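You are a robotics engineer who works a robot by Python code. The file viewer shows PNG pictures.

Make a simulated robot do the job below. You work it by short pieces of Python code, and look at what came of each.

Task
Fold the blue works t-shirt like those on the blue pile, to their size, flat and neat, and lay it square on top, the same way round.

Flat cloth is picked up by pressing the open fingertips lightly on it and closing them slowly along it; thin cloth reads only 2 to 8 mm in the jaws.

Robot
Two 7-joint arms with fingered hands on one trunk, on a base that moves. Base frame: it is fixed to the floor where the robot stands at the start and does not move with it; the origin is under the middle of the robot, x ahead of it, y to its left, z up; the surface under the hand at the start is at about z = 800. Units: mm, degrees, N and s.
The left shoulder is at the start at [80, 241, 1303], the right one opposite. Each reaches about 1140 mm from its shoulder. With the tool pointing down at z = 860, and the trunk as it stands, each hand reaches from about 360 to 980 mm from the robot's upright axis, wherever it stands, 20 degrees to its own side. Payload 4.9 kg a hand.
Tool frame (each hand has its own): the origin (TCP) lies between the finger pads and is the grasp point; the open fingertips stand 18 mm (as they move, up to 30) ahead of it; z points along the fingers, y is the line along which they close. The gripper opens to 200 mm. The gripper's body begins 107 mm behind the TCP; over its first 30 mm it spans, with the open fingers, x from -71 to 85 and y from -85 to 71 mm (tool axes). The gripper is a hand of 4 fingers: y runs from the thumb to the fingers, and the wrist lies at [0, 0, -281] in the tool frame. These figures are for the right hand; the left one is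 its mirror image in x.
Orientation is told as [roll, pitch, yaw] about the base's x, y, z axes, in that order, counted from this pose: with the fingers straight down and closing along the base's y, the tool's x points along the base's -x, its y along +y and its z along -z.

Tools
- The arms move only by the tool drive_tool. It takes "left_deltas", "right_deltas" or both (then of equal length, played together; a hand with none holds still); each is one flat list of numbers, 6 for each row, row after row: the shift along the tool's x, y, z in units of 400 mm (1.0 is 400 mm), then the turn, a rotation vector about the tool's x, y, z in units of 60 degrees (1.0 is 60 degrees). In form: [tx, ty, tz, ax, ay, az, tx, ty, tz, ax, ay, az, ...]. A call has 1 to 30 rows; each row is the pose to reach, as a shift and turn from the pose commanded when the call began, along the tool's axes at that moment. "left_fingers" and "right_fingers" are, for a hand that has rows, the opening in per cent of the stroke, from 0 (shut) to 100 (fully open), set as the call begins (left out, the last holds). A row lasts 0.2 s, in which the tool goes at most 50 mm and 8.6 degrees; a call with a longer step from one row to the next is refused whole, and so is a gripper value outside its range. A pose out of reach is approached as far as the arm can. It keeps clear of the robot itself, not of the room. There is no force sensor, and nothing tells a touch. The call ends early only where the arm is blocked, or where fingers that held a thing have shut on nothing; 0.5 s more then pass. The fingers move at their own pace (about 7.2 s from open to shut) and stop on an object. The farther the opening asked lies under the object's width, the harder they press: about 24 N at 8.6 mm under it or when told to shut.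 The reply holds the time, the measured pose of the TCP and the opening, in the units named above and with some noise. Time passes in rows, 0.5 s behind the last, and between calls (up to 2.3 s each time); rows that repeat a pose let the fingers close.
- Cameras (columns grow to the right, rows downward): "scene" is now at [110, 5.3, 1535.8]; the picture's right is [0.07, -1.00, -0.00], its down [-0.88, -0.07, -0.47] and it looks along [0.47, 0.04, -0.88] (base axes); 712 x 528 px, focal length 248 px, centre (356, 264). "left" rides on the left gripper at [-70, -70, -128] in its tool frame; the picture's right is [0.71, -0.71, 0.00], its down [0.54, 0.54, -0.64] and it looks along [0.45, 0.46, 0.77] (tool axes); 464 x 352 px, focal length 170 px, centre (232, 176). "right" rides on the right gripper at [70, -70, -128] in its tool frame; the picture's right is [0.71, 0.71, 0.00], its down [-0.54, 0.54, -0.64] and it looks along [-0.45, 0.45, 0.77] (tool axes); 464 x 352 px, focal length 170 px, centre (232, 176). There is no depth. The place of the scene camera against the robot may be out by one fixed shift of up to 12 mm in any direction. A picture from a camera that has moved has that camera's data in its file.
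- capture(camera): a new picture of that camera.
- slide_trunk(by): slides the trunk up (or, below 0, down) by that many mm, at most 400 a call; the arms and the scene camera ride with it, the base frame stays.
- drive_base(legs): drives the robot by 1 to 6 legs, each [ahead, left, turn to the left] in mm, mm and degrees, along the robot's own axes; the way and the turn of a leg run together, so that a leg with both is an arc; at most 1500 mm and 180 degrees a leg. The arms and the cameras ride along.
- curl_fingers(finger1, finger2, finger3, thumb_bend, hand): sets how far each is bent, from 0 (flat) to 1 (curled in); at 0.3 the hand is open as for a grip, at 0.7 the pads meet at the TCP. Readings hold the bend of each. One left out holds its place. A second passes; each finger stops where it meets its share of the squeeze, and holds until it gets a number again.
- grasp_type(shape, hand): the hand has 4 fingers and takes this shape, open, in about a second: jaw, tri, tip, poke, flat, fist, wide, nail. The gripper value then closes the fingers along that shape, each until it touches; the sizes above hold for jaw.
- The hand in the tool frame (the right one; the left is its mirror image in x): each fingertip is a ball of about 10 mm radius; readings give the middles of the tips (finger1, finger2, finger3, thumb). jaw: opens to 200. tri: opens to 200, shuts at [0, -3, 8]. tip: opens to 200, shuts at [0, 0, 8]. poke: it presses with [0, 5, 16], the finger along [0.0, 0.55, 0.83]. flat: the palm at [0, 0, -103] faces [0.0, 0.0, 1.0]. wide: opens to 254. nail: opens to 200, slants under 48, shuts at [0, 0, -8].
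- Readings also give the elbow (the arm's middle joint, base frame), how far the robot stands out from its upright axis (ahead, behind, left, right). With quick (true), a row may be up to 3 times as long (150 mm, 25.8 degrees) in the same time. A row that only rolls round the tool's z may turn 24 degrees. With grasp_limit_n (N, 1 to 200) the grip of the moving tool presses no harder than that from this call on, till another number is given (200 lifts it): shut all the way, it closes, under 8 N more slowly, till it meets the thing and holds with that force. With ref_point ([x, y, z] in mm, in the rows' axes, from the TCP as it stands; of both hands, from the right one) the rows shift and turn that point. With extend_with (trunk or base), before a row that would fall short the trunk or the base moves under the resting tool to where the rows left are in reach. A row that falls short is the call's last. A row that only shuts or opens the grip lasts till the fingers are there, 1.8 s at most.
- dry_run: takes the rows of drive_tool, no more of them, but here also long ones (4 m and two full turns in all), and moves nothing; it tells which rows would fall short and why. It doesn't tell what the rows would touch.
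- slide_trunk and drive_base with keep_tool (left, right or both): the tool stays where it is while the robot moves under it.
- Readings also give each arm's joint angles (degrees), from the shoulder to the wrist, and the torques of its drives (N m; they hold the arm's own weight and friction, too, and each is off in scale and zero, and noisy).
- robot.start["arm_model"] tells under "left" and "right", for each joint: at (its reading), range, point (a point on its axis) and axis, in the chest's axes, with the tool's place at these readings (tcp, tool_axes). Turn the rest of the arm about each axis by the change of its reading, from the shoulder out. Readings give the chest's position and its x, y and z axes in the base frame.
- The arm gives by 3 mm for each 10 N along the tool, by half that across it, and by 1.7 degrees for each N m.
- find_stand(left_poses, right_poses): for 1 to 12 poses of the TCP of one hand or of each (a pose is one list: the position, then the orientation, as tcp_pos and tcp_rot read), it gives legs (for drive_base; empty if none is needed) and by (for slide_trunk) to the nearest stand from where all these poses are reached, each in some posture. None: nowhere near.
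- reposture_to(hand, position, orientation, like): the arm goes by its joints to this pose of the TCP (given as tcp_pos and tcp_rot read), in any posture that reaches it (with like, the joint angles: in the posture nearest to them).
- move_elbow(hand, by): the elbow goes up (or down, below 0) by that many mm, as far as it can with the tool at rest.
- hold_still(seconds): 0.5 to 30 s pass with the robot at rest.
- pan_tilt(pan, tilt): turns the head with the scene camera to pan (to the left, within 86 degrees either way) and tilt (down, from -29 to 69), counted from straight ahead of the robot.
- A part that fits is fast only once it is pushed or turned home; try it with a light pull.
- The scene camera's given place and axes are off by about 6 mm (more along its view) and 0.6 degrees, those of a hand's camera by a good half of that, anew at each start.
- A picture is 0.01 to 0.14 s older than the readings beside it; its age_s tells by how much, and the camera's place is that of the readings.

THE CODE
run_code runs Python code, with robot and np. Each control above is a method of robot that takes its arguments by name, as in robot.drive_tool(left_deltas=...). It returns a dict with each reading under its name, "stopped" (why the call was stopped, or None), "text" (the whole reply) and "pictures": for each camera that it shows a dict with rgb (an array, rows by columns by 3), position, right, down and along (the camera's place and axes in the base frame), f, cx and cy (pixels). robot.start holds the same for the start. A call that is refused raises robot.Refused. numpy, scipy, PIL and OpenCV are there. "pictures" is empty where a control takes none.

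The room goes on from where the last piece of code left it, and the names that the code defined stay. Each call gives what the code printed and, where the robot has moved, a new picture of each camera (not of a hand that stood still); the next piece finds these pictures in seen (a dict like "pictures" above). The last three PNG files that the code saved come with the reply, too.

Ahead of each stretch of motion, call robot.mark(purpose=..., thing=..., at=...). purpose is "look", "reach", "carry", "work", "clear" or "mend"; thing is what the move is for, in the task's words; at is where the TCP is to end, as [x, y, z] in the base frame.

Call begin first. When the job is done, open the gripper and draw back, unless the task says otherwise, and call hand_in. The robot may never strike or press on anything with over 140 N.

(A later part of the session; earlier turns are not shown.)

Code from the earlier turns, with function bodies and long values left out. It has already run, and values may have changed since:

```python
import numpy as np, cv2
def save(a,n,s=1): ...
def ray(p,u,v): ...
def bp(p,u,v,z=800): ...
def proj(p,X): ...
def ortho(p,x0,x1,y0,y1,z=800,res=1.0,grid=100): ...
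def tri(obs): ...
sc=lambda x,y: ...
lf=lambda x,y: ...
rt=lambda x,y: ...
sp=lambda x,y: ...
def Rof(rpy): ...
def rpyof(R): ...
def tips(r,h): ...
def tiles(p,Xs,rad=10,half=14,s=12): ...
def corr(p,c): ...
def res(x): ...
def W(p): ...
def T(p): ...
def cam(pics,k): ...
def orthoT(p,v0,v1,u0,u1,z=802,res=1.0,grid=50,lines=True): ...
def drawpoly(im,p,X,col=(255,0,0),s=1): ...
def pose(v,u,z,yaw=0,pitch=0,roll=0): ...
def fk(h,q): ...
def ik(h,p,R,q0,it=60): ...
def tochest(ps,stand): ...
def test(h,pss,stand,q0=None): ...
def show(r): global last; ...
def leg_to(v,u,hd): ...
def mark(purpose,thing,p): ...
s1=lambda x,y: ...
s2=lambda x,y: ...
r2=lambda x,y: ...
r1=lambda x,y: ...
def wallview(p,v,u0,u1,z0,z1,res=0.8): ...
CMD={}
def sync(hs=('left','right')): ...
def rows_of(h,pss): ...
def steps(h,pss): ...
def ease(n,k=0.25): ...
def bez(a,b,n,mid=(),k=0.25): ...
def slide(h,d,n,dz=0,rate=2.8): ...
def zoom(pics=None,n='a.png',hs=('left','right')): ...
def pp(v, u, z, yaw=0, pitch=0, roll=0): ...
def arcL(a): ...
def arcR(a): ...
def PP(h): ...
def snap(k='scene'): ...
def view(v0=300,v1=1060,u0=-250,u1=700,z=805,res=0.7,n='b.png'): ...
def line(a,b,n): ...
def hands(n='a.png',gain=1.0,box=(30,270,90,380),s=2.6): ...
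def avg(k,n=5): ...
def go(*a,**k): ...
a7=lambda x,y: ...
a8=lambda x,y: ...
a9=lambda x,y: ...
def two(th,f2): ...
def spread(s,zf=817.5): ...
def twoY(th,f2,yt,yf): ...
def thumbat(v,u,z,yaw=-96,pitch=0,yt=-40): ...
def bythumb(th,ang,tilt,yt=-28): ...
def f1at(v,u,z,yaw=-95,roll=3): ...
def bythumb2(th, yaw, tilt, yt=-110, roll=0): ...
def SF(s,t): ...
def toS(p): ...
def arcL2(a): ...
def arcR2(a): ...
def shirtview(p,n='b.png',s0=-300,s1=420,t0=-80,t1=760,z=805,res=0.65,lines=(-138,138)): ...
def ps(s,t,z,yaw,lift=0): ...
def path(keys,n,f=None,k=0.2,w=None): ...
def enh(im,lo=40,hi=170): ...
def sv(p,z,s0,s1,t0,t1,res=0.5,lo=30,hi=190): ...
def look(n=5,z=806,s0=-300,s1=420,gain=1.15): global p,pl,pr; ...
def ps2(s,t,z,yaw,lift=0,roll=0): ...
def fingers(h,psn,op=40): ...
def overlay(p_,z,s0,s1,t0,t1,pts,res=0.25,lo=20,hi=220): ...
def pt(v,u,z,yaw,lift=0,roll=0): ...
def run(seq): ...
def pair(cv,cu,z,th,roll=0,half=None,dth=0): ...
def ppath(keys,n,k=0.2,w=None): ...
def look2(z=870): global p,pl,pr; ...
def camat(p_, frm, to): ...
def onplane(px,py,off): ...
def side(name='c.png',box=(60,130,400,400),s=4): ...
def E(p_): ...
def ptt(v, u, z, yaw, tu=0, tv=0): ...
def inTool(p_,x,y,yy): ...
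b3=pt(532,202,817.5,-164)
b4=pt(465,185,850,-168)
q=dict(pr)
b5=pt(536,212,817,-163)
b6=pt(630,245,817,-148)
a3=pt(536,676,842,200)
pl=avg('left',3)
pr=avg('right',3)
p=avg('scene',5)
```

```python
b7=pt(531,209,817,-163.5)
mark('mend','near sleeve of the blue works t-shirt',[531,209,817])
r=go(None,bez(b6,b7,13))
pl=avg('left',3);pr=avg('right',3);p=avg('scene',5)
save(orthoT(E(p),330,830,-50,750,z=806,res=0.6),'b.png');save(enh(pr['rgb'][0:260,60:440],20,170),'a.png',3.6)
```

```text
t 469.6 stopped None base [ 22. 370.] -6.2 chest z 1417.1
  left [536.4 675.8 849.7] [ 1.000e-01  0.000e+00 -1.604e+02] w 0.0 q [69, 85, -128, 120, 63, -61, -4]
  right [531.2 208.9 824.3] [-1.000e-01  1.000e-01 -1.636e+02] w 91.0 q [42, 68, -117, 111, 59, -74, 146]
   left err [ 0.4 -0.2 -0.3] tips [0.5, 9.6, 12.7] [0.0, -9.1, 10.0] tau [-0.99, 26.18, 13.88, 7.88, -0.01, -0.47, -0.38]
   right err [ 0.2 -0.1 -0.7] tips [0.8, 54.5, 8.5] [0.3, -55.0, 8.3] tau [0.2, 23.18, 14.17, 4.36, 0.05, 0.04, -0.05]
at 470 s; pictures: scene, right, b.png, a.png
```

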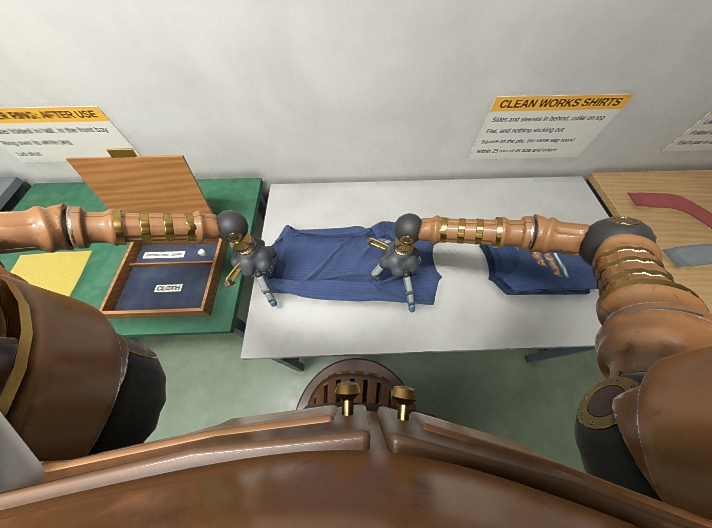

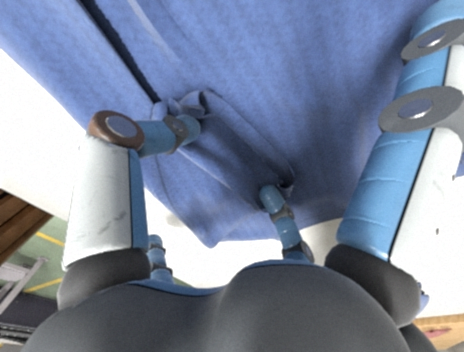

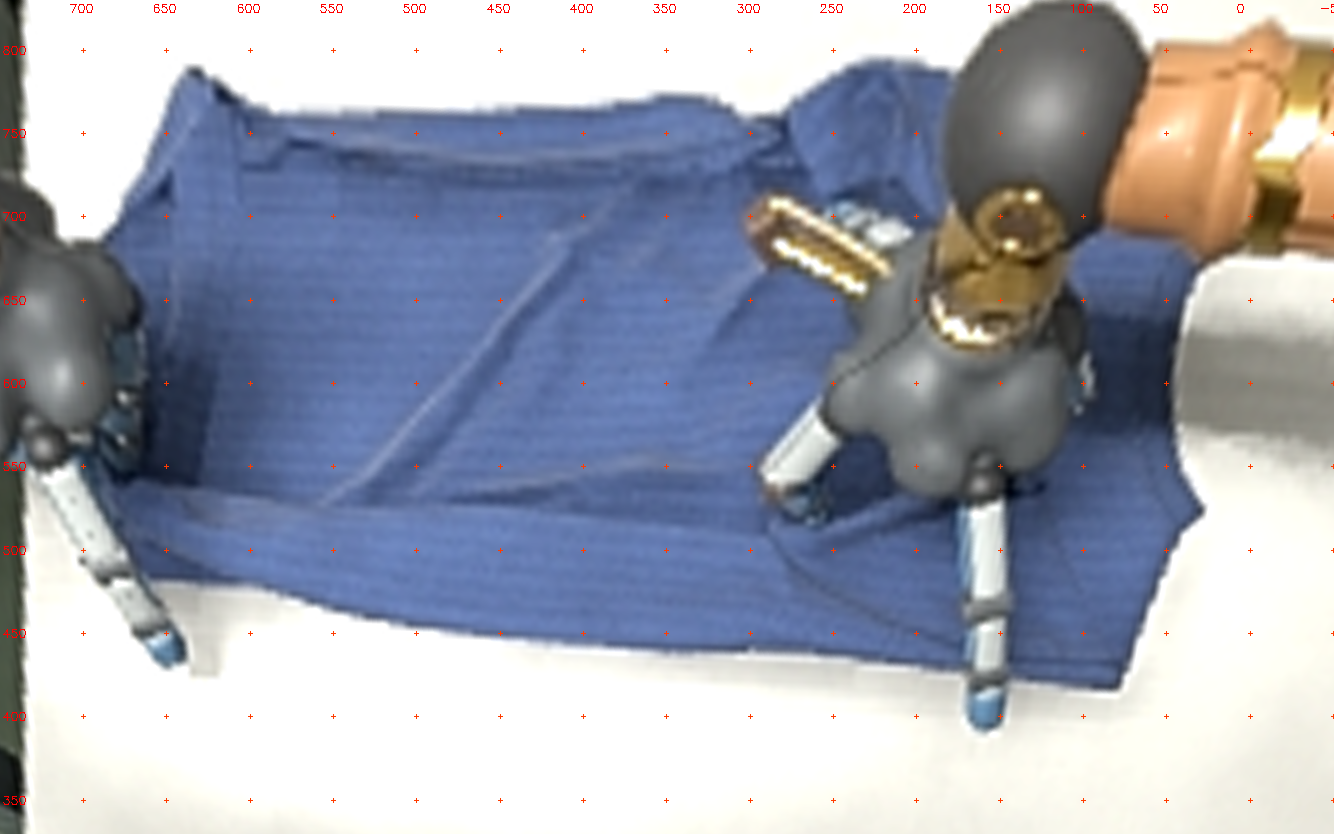

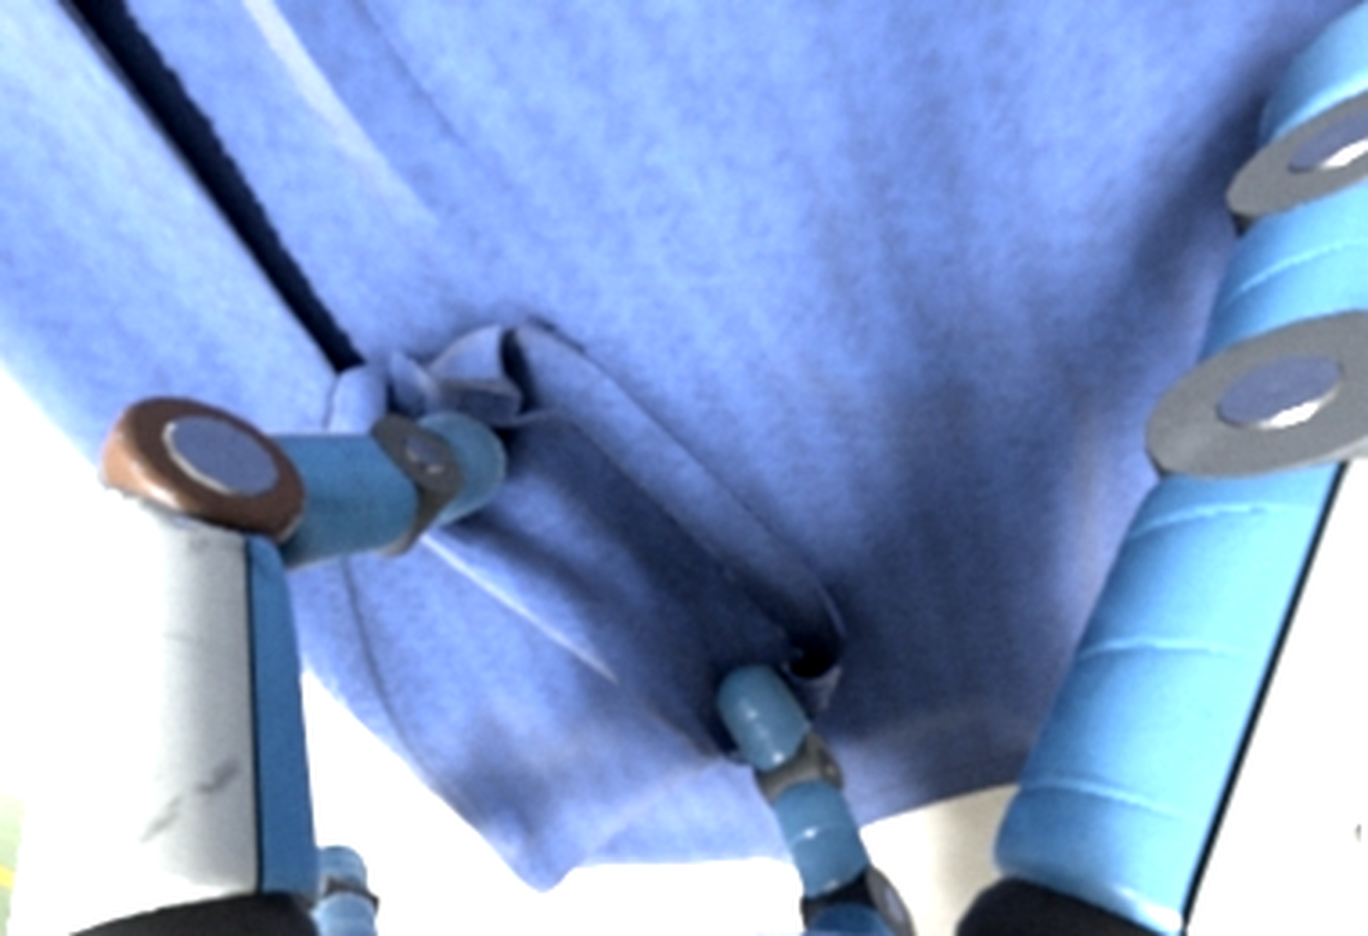

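```python
b8=pt(520,205,850,-85)
mark('reach','near sleeve of the blue works t-shirt',[520,205,850])
b75=pt(531,209,842,-160)
r=go(None,bez(b7,b75,3)+bez(b75,b8,12),rf=40)
pr2=avg('right',4);p=avg('scene',5)
q=dict(pr2);q['rgb']=enh(pr2['rgb'],20,170);save(q['rgb'][0:260,60:440],'a.png',3.6);save(orthoT(q,370,700,0,400,z=808,res=0.35),'b.png')
```

```text
t 473.1 stopped None base [ 22. 370.] -6.2 chest z 1416.1
  left [536.3 676.3 849. ] [ 1.000e-01  0.000e+00 -1.604e+02] w 0.0 q [69, 85, -128, 120, 63, -61, -4]
  right [519.9 204.5 857.2] [  0.   -0.2 -85.1] w 39.7 q [36, 83, -124, 116, 66, -64, 77]
   left err [ 0.3  0.3 -1. ] tips [0.5, 9.6, 12.7] [0.0, -9.1, 10.0] tau [-0.57, 26.43, 13.12, 6.79, -0.13, -0.27, -0.34]
   right err [-0.1 -0.5 -0.8] tips [0.4, 29.0, 7.3] [0.8, -29.5, 7.8] tau [0.24, 24.87, 14.14, 2.82, 0.11, -0.01, 0.03]
at 473 s; pictures: scene, right, a.png, b.png
```

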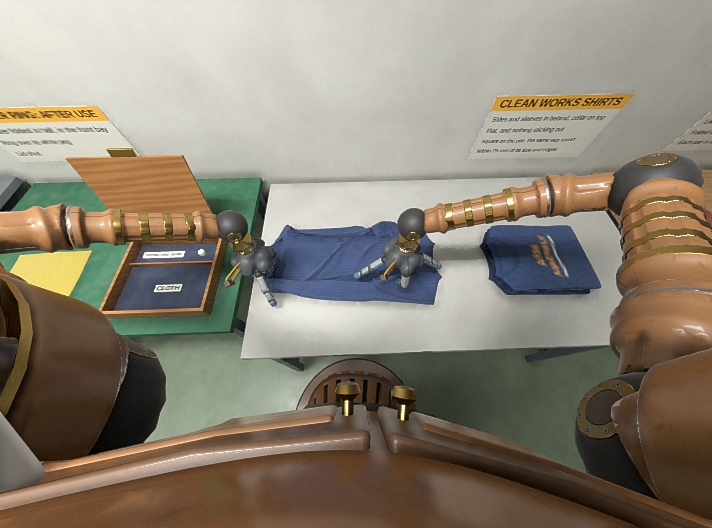

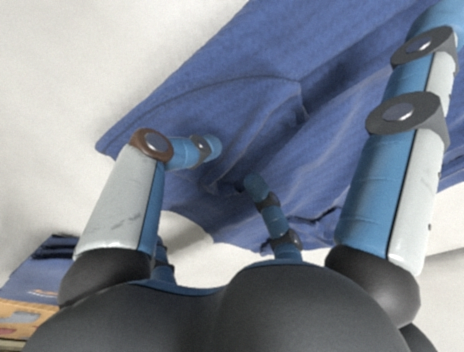

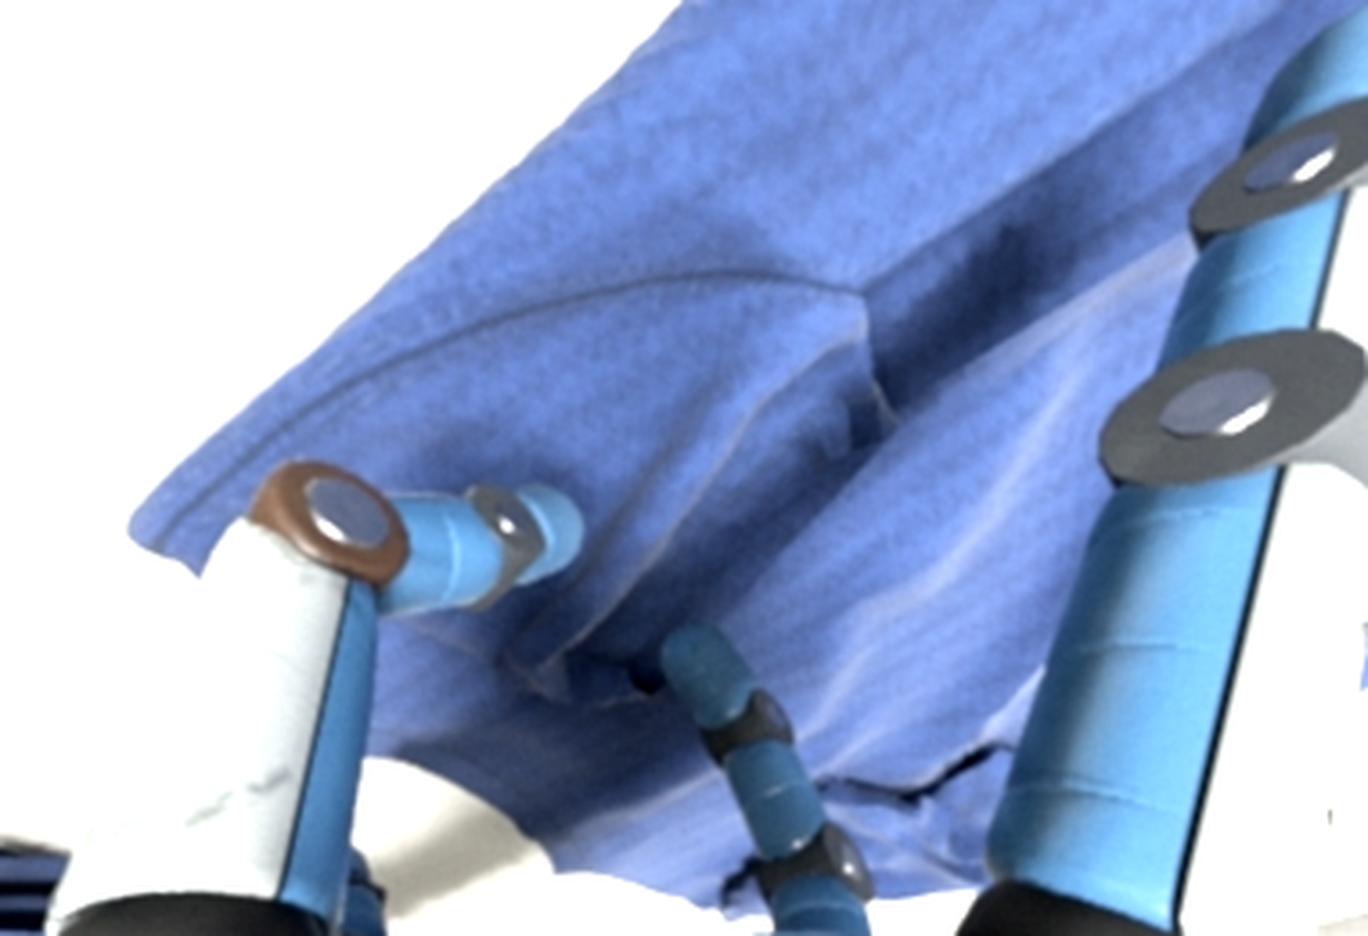

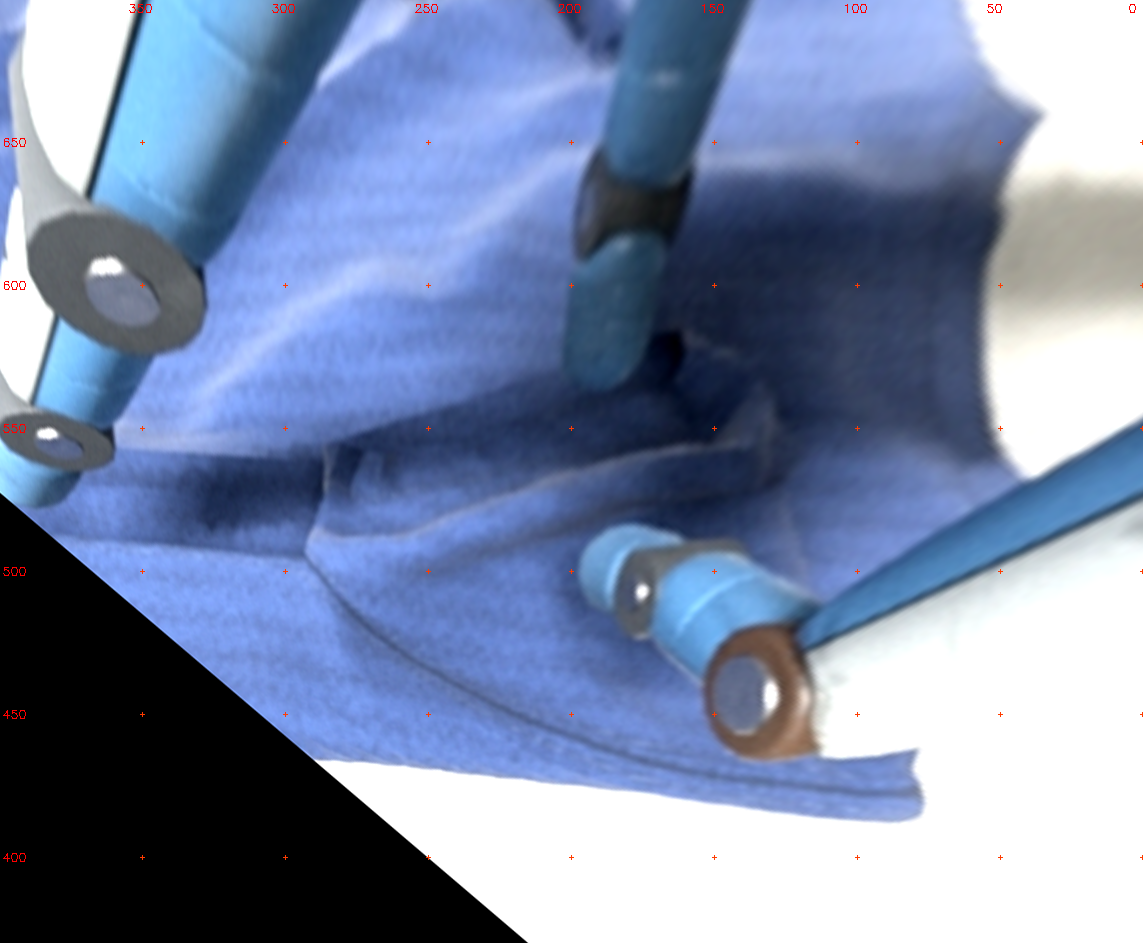

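```python
b9=pt(525,196,819.3,-76)
r=go(None,bez(b8,b9,6,[[525,197,840]]),rf=32)
r=go(None,[b9]*3,rf=0,grasp_limit_n=8)
b10=pt(545,201,846,-74)
mark('mend','near flap of the blue works t-shirt',[615,228,830])
r=go(None,bez(b9,b10,5,[[527,196,840]]))
pr2=avg('right',4);p=avg('scene',5)
q=dict(pr2);q['rgb']=enh(pr2['rgb'],20,170);save(q['rgb'][0:260,60:440],'a.png',3.6);save(orthoT(E(p),330,830,-50,750,z=806,res=0.6),'b.png')
```

```text
t 474.7 stopped None base [ 22. 370.] -6.2 chest z 1415.9
  left [536.3 676.3 849. ] [ 1.000e-01  0.000e+00 -1.604e+02] w 0.0 q [69, 85, -128, 120, 63, -61, -4]
  right [524.5 195.8 826. ] [ -0.1  -0.1 -76.1] w 31.7 q [35, 82, -127, 112, 66, -60, 67]
   left err [ 0.3  0.3 -1. ] tips [0.5, 9.6, 12.7] [0.0, -9.1, 10.0] tau [-0.9, 26.24, 13.31, 7.15, -0.1, -0.32, -0.34]
   right err [-0.5 -0.2 -1.3] tips [-0.1, 19.8, 5.5] [0.4, -22.9, 5.9] tau [0.69, 25.33, 14.01, 2.8, -0.08, 0.06, 0.01]
t 477.4 stopped None base [ 22. 370.] -6.2 chest z 1415.9
  left [536.3 676.3 849. ] [ 1.000e-01  0.000e+00 -1.604e+02] w 0.0 q [69, 85, -128, 120, 63, -61, -4]
  right [525.  195.8 826.6] [ -0.1  -0.1 -76.2] w 0.0 q [35, 82, -127, 112, 66, -60, 67]
   left err [ 0.3  0.3 -1. ] tips [0.5, 9.6, 12.7] [0.0, -9.1, 10.0] tau [-0.89, 26.05, 13.23, 7.63, -0.03, -0.41, -0.35]
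   right err [-0.  -0.2 -0.7] tips [0.4, 8.2, 12.2] [-0.5, -11.4, 12.8] tau [0.53, 25.32, 13.56, 2.94, 0.09, -0.02, -0.1]
t 479.2 stopped None base [ 22. 370.] -6.2 chest z 1415.9
  left [536.3 676.3 849.1] [ 1.000e-01  0.000e+00 -1.604e+02] w 0.0 q [69, 85, -128, 120, 63, -61, -4]
  right [544.8 200.2 853. ] [ -0.2  -0.1 -74.4] w 0.0 q [34, 85, -125, 112, 70, -60, 63]
   left err [ 0.3  0.3 -0.9] tips [0.5, 9.6, 12.7] [0.0, -9.1, 10.0] tau [-0.83, 26.47, 13.8, 8.0, -0.05, -0.27, -0.35]
   right err [-0.2 -0.8 -1. ] tips [0.4, 8.2, 12.2] [-0.5, -11.4, 12.8] tau [0.95, 26.1, 14.0, 2.15, -0.03, 0.09, 0.01]
at 479 s; pictures: scene, right, a.png, b.png
```

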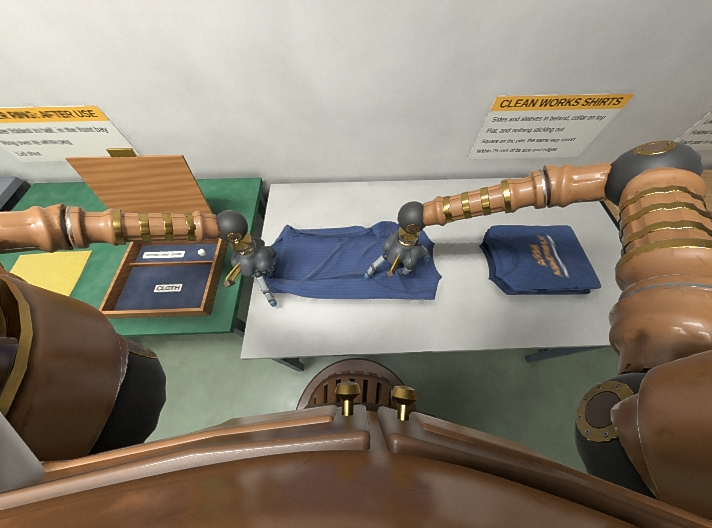

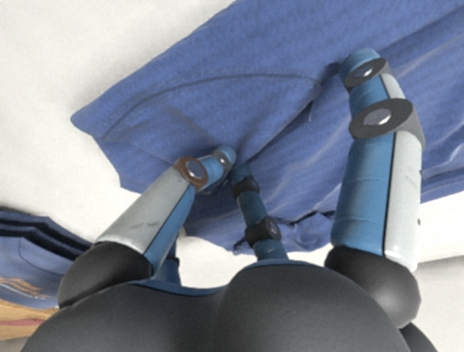

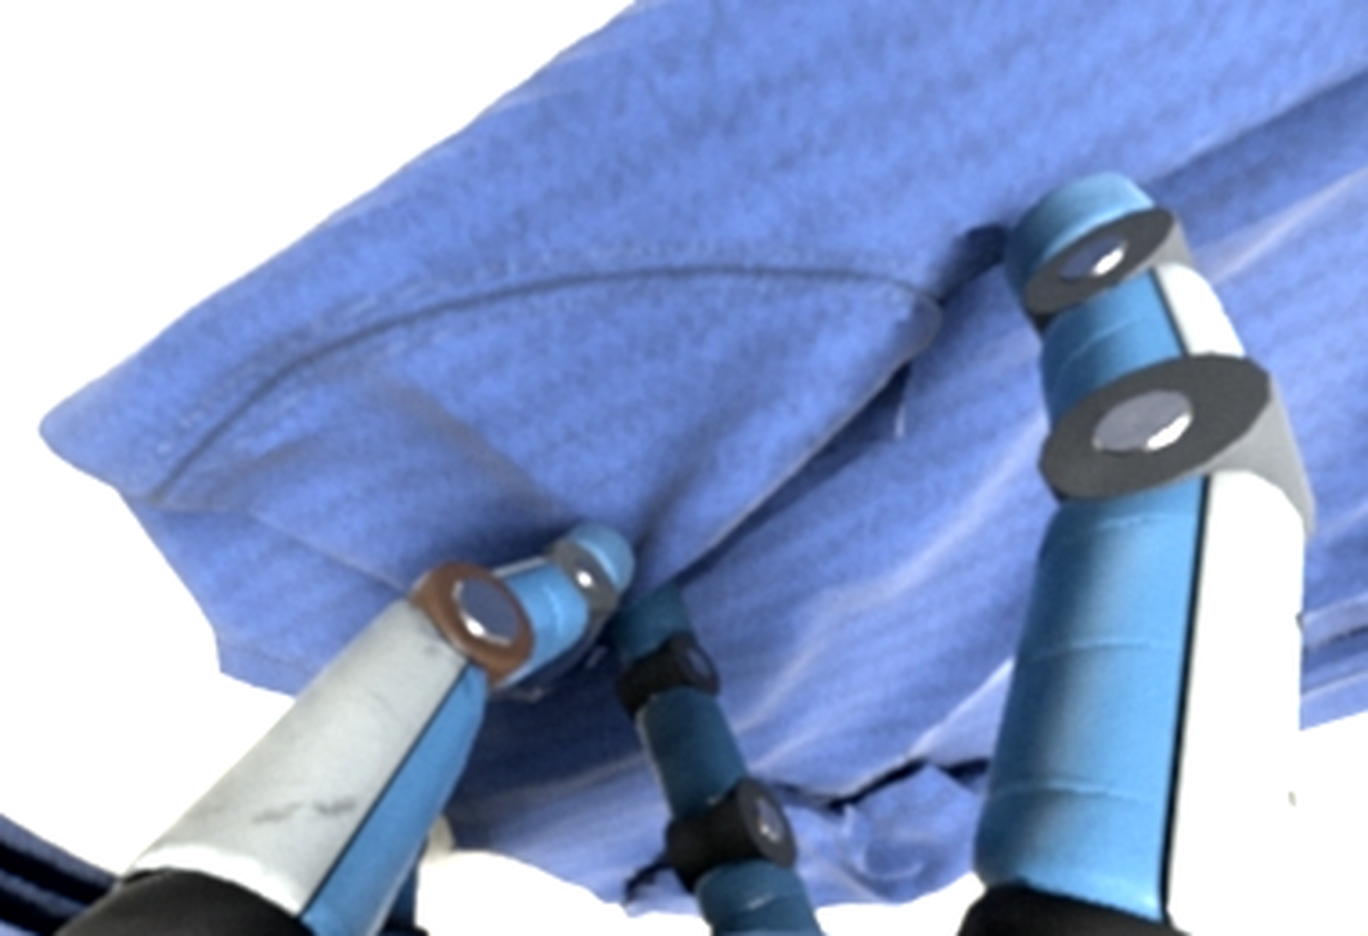

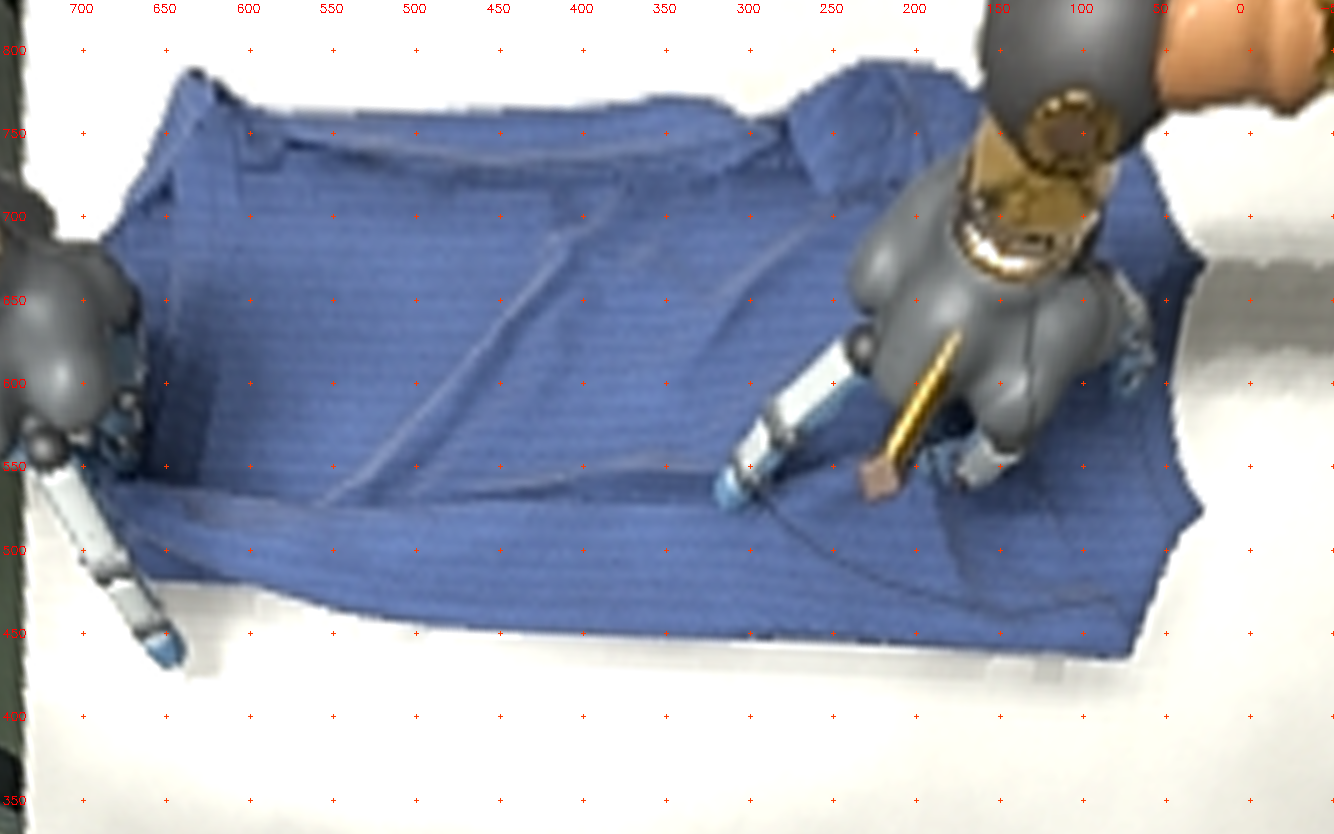

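```python
pl=avg('left',4)
q=dict(pl);q['rgb']=enh(pl['rgb'],30,200);save(q['rgb'][60:290,0:320],'a.png',4.4);save(orthoT(q,420,820,350,740,z=808,res=0.35),'b.png');print(T(pl['position']))
save(enh(p['rgb'][205:325,230:400],10,150),'c.png',8)
```

```text
[448.80717398 718.16785756 976.89717442]
at 479 s; pictures: a.png, b.png, c.png
```

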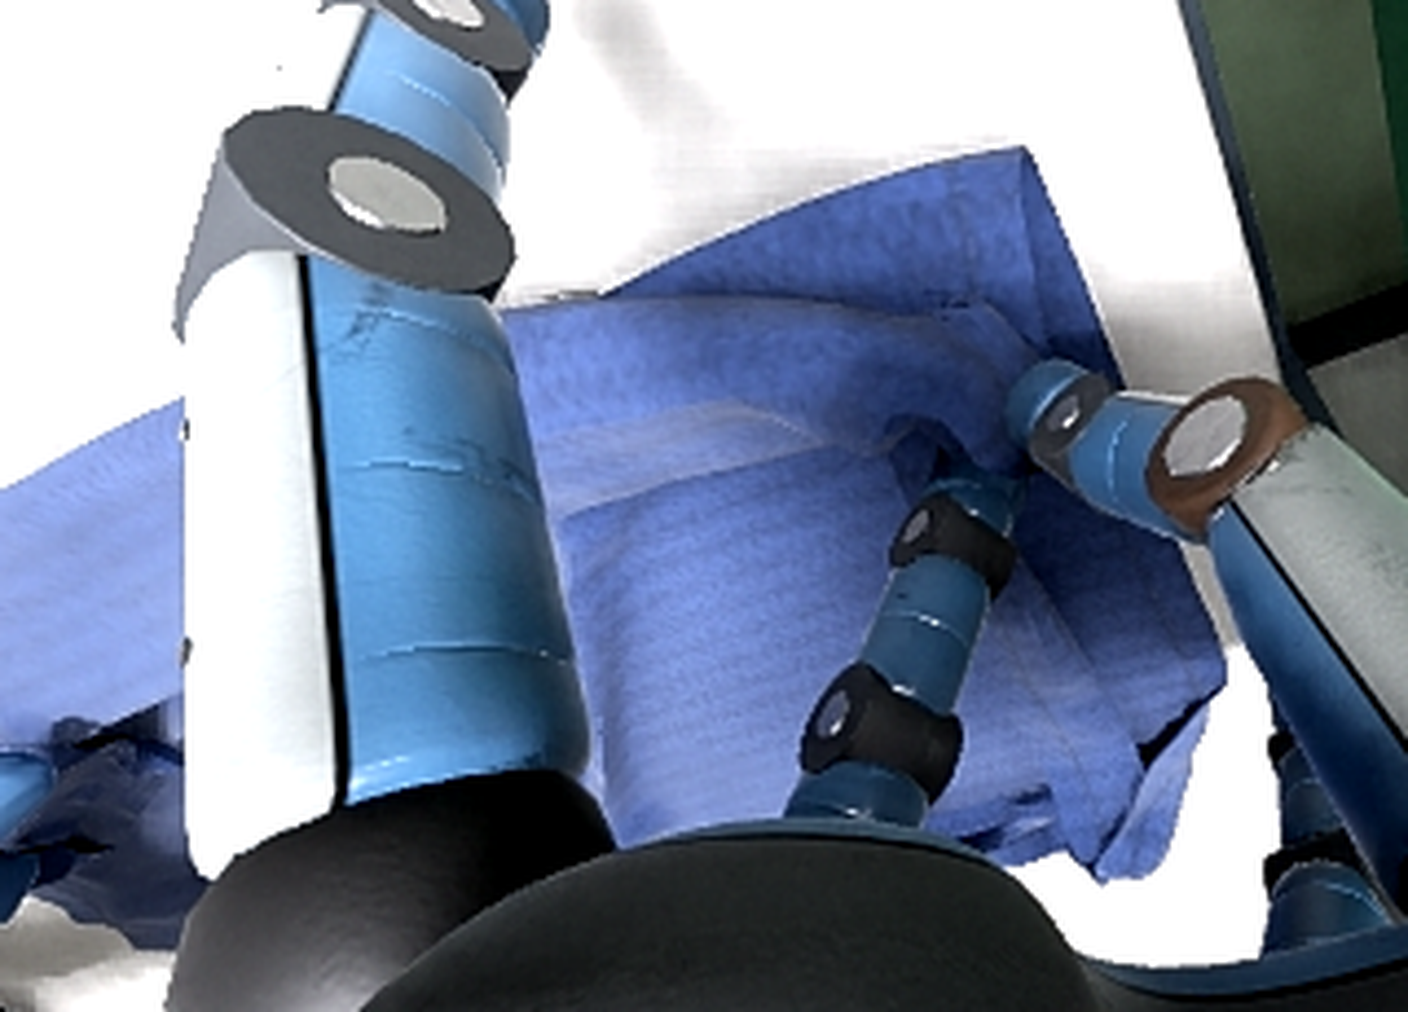

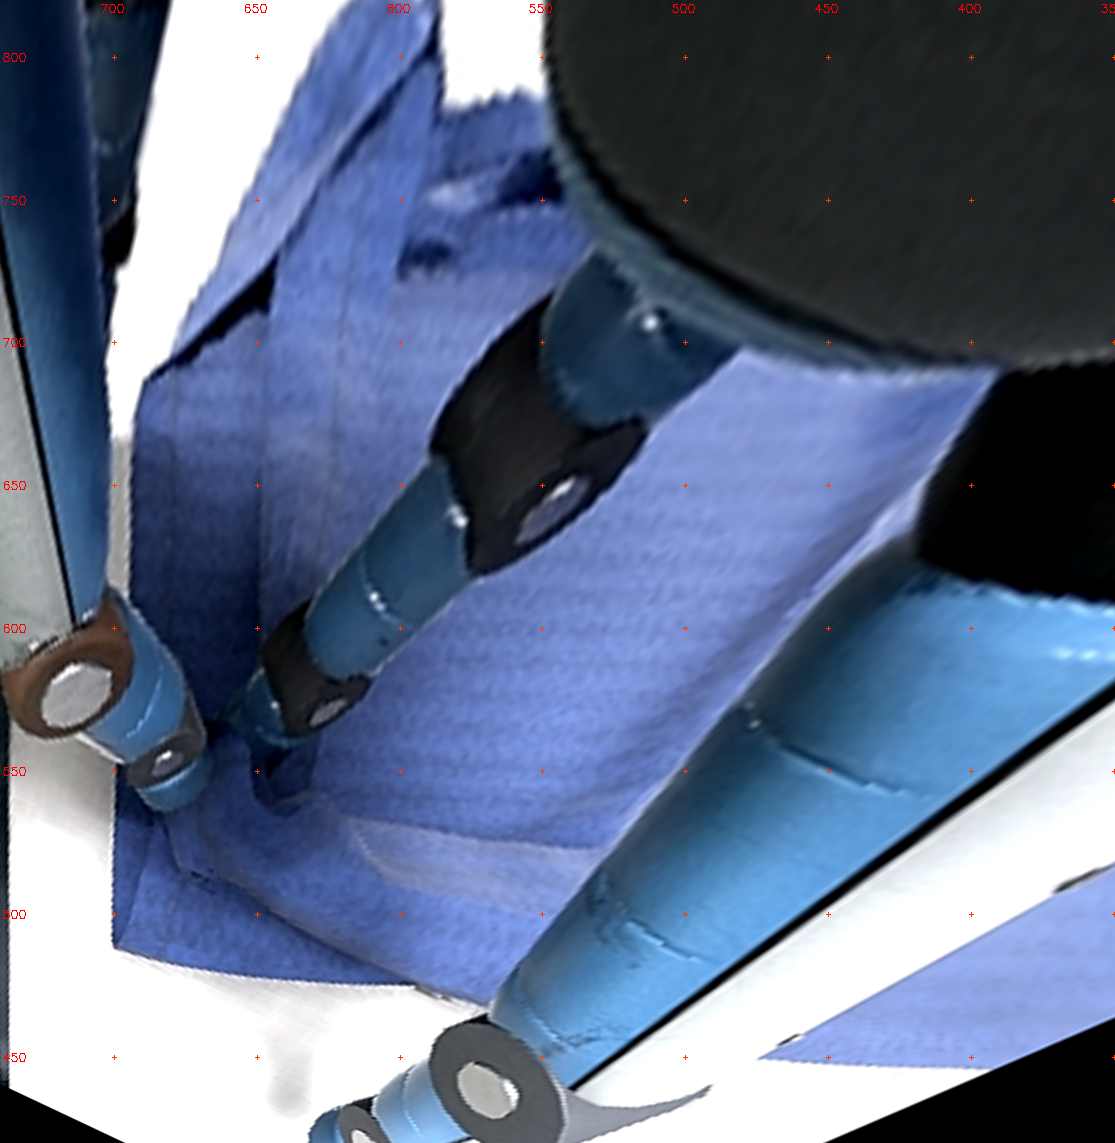

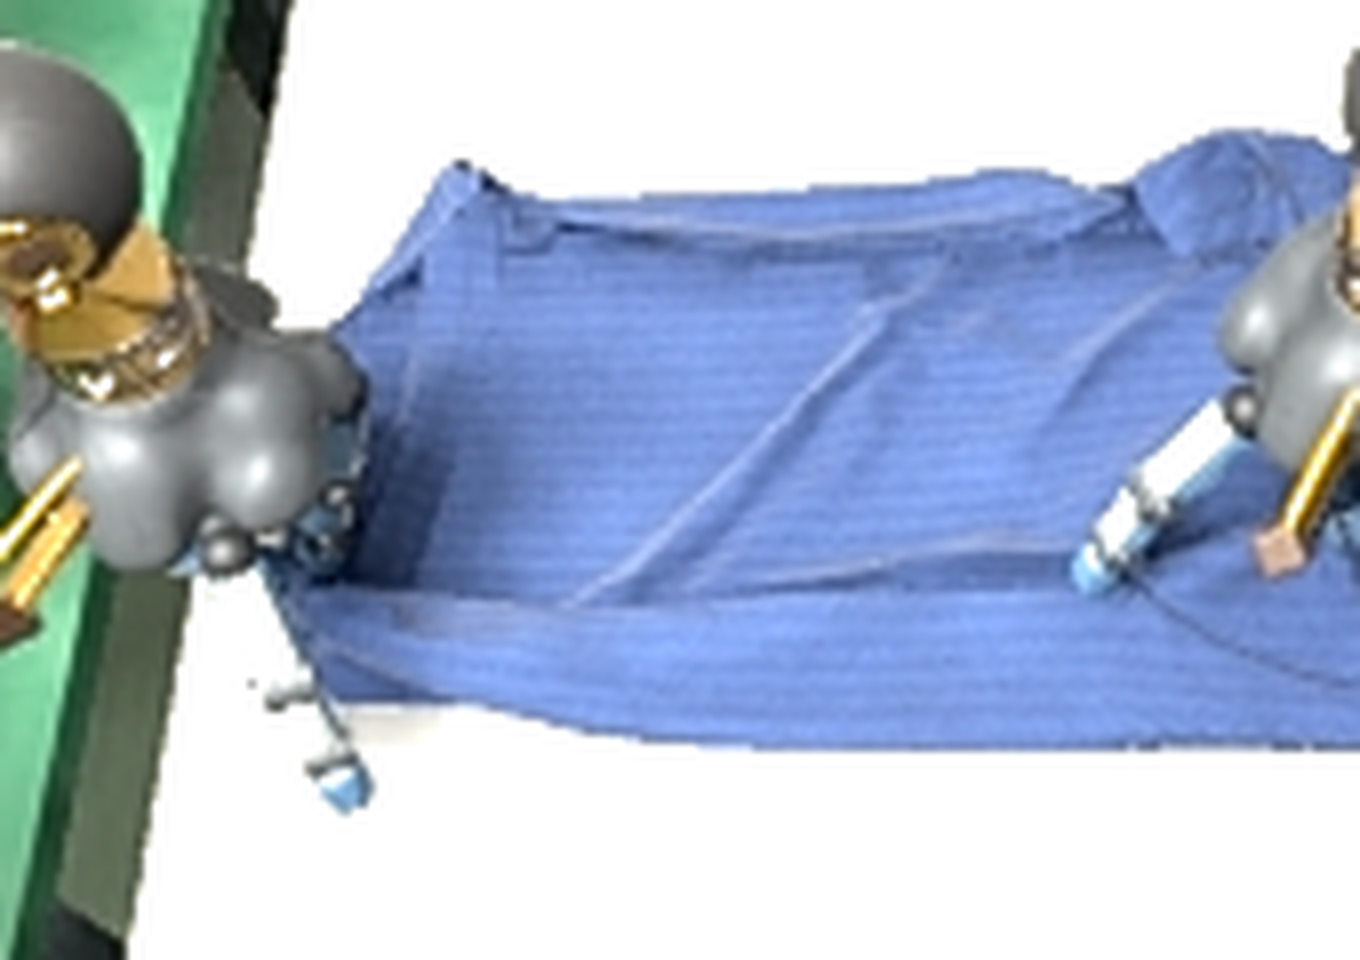

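```python
b11=pt(603,217,827,-70)
r=go(None,bez(CMD['right'],b11,8,[[585,211,848]]))
pr2=avg('right',4);p=avg('scene',5)
q=dict(pr2);q['rgb']=enh(pr2['rgb'],20,170);save(q['rgb'][0:260,60:440],'a.png',3.6);save(orthoT(E(p),330,830,-50,750,z=806,res=0.6),'b.png');save(orthoT(q,420,720,0,420,z=806,res=0.35),'c.png')
```

```text
t 481.1 stopped None base [ 22. 370.] -6.2 chest z 1416.1
  left [536.4 676.3 849.1] [ 1.000e-01  0.000e+00 -1.604e+02] w 0.0 q [69, 85, -128, 120, 63, -61, -4]
  right [603.2 216.5 833.9] [  0.1  -0.2 -70.3] w 0.0 q [29, 83, -123, 101, 74, -59, 53]
   left err [ 0.4  0.3 -0.9] tips [0.5, 9.6, 12.7] [0.0, -9.1, 10.0] tau [-0.22, 26.73, 13.44, 7.6, -0.05, -0.35, -0.37]
   right err [ 0.2 -0.5 -1.1] tips [0.4, 8.2, 12.2] [-0.5, -11.4, 12.8] tau [1.09, 28.3, 14.24, 1.32, -0.08, -0.03, -0.01]
at 483 s; pictures: scene, right, a.png, b.png, c.png
```

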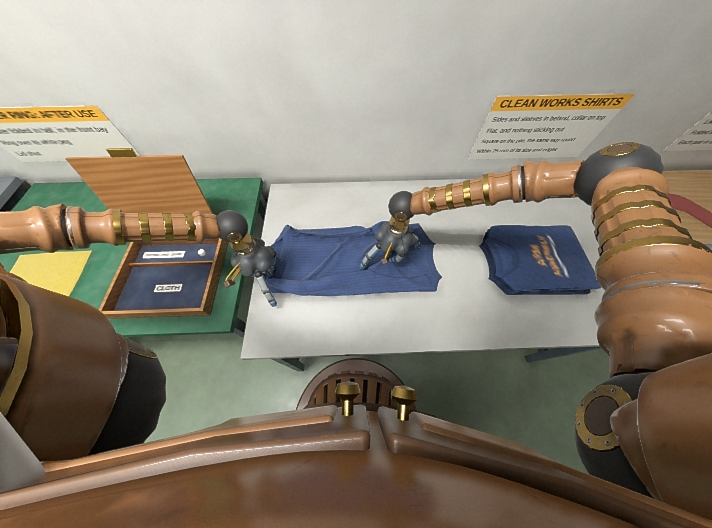

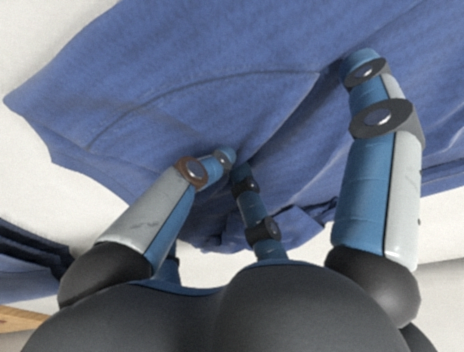

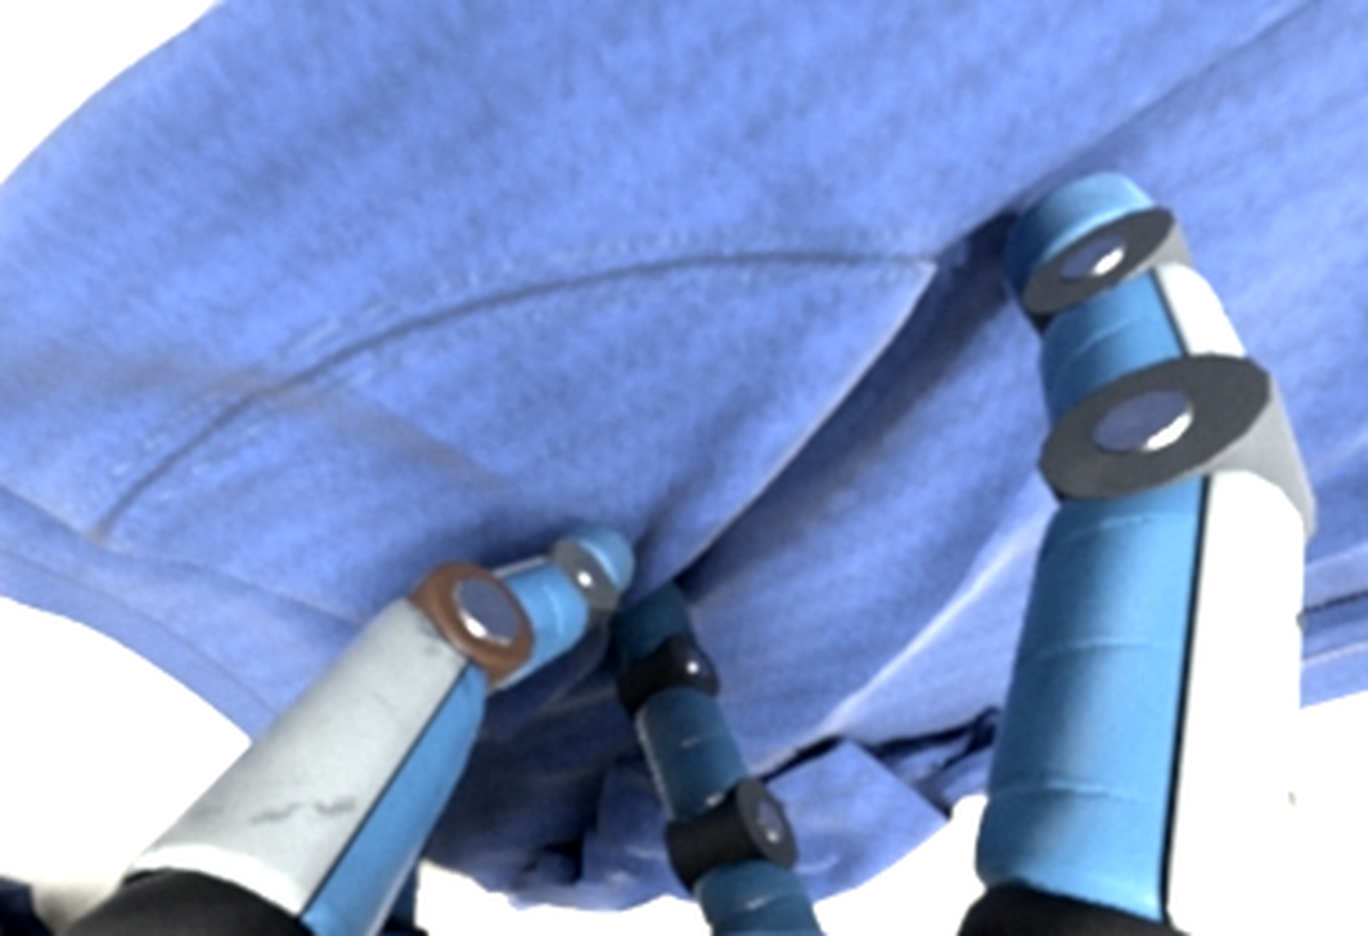

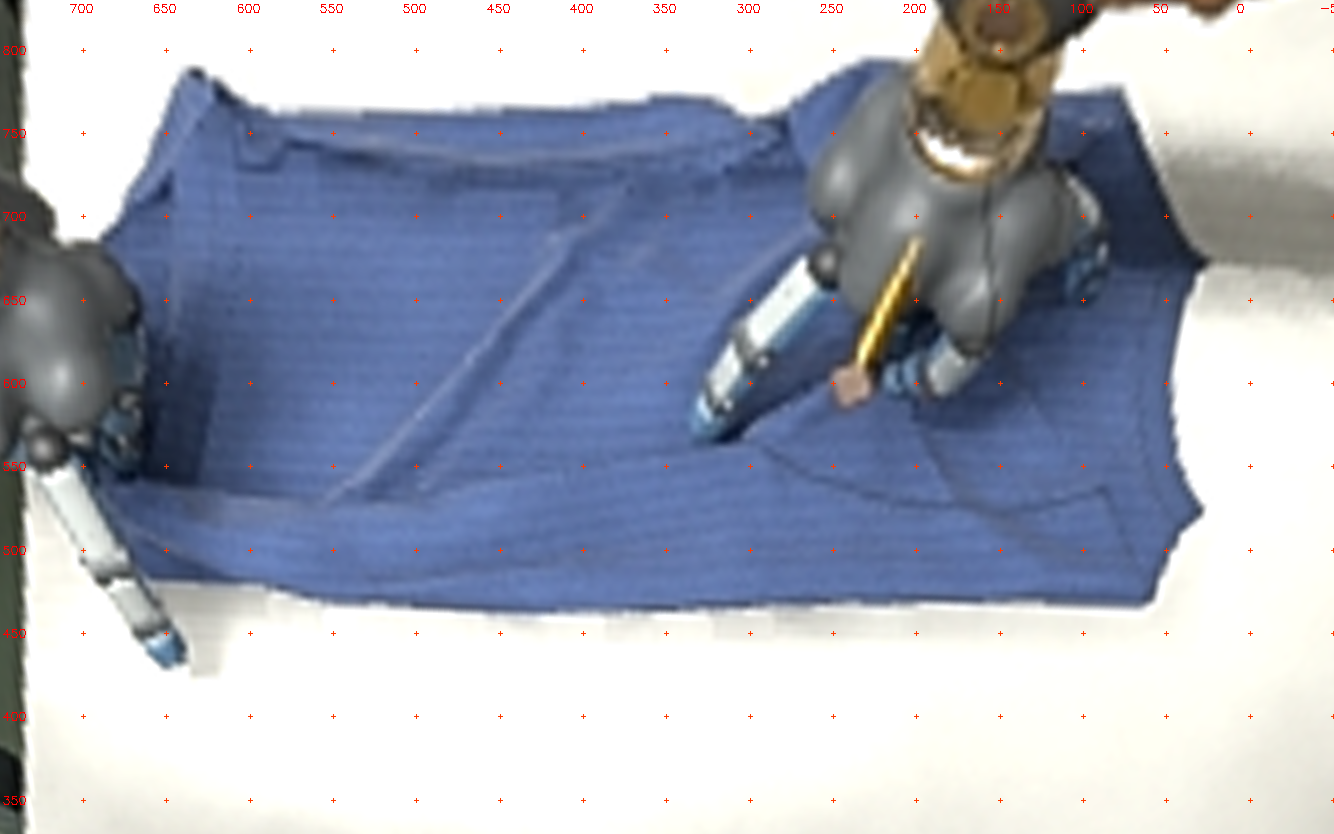

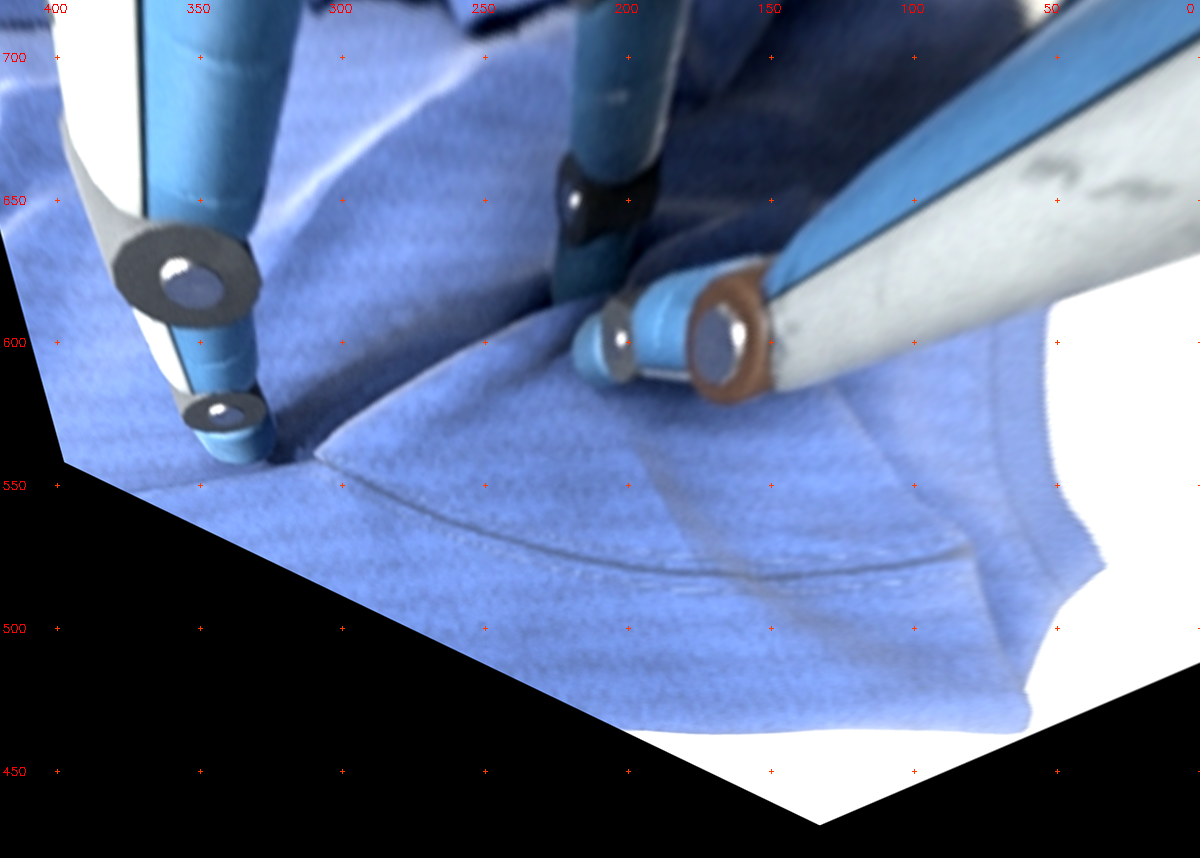

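```python
a4=pt(432,680,846,185)
b12=pt(603,217,862,-70)
mark('mend','near hem corner of the blue works t-shirt',[432,680,846])
r=go(bez(CMD['left'],a4,11,[[500,680,885],[450,680,875]]),[b11]*6+bez(b11,b12,5),rf=36)
pl=avg('left',4);p=avg('scene',5)
q=dict(pl);q['rgb']=enh(pl['rgb'],30,200);save(q['rgb'][60:290,60:380],'a.png',4.4);save(orthoT(E(p),330,830,-50,750,z=806,res=0.6),'b.png');save(orthoT(q,380,720,450,740,z=808,res=0.35),'c.png')
```

```text
t 485.3 stopped None base [ 22. 370.] -6.2 chest z 1416.3
  left [432.1 679.7 853.2] [ 2.000e-01  1.000e-01 -1.748e+02] w 0.0 q [75, 87, -137, 133, 52, -60, -9]
  right [602.8 216.2 869.4] [  0.2  -0.2 -70.3] w 36.9 q [30, 86, -122, 104, 76, -61, 53]
   left err [ 0.1 -0.3 -0.8] tips [0.5, 9.6, 12.7] [0.0, -9.1, 10.0] tau [0.84, 25.23, 10.47, 9.44, 0.07, -0.43, -0.48]
   right err [-0.2 -0.8 -0.6] tips [-0.2, 27.2, 7.6] [0.1, -28.0, 8.1] tau [0.54, 27.65, 15.01, 0.4, 0.13, -0.03, -0.12]
at 485 s; pictures: scene, right, left, a.png, b.png, c.png
```

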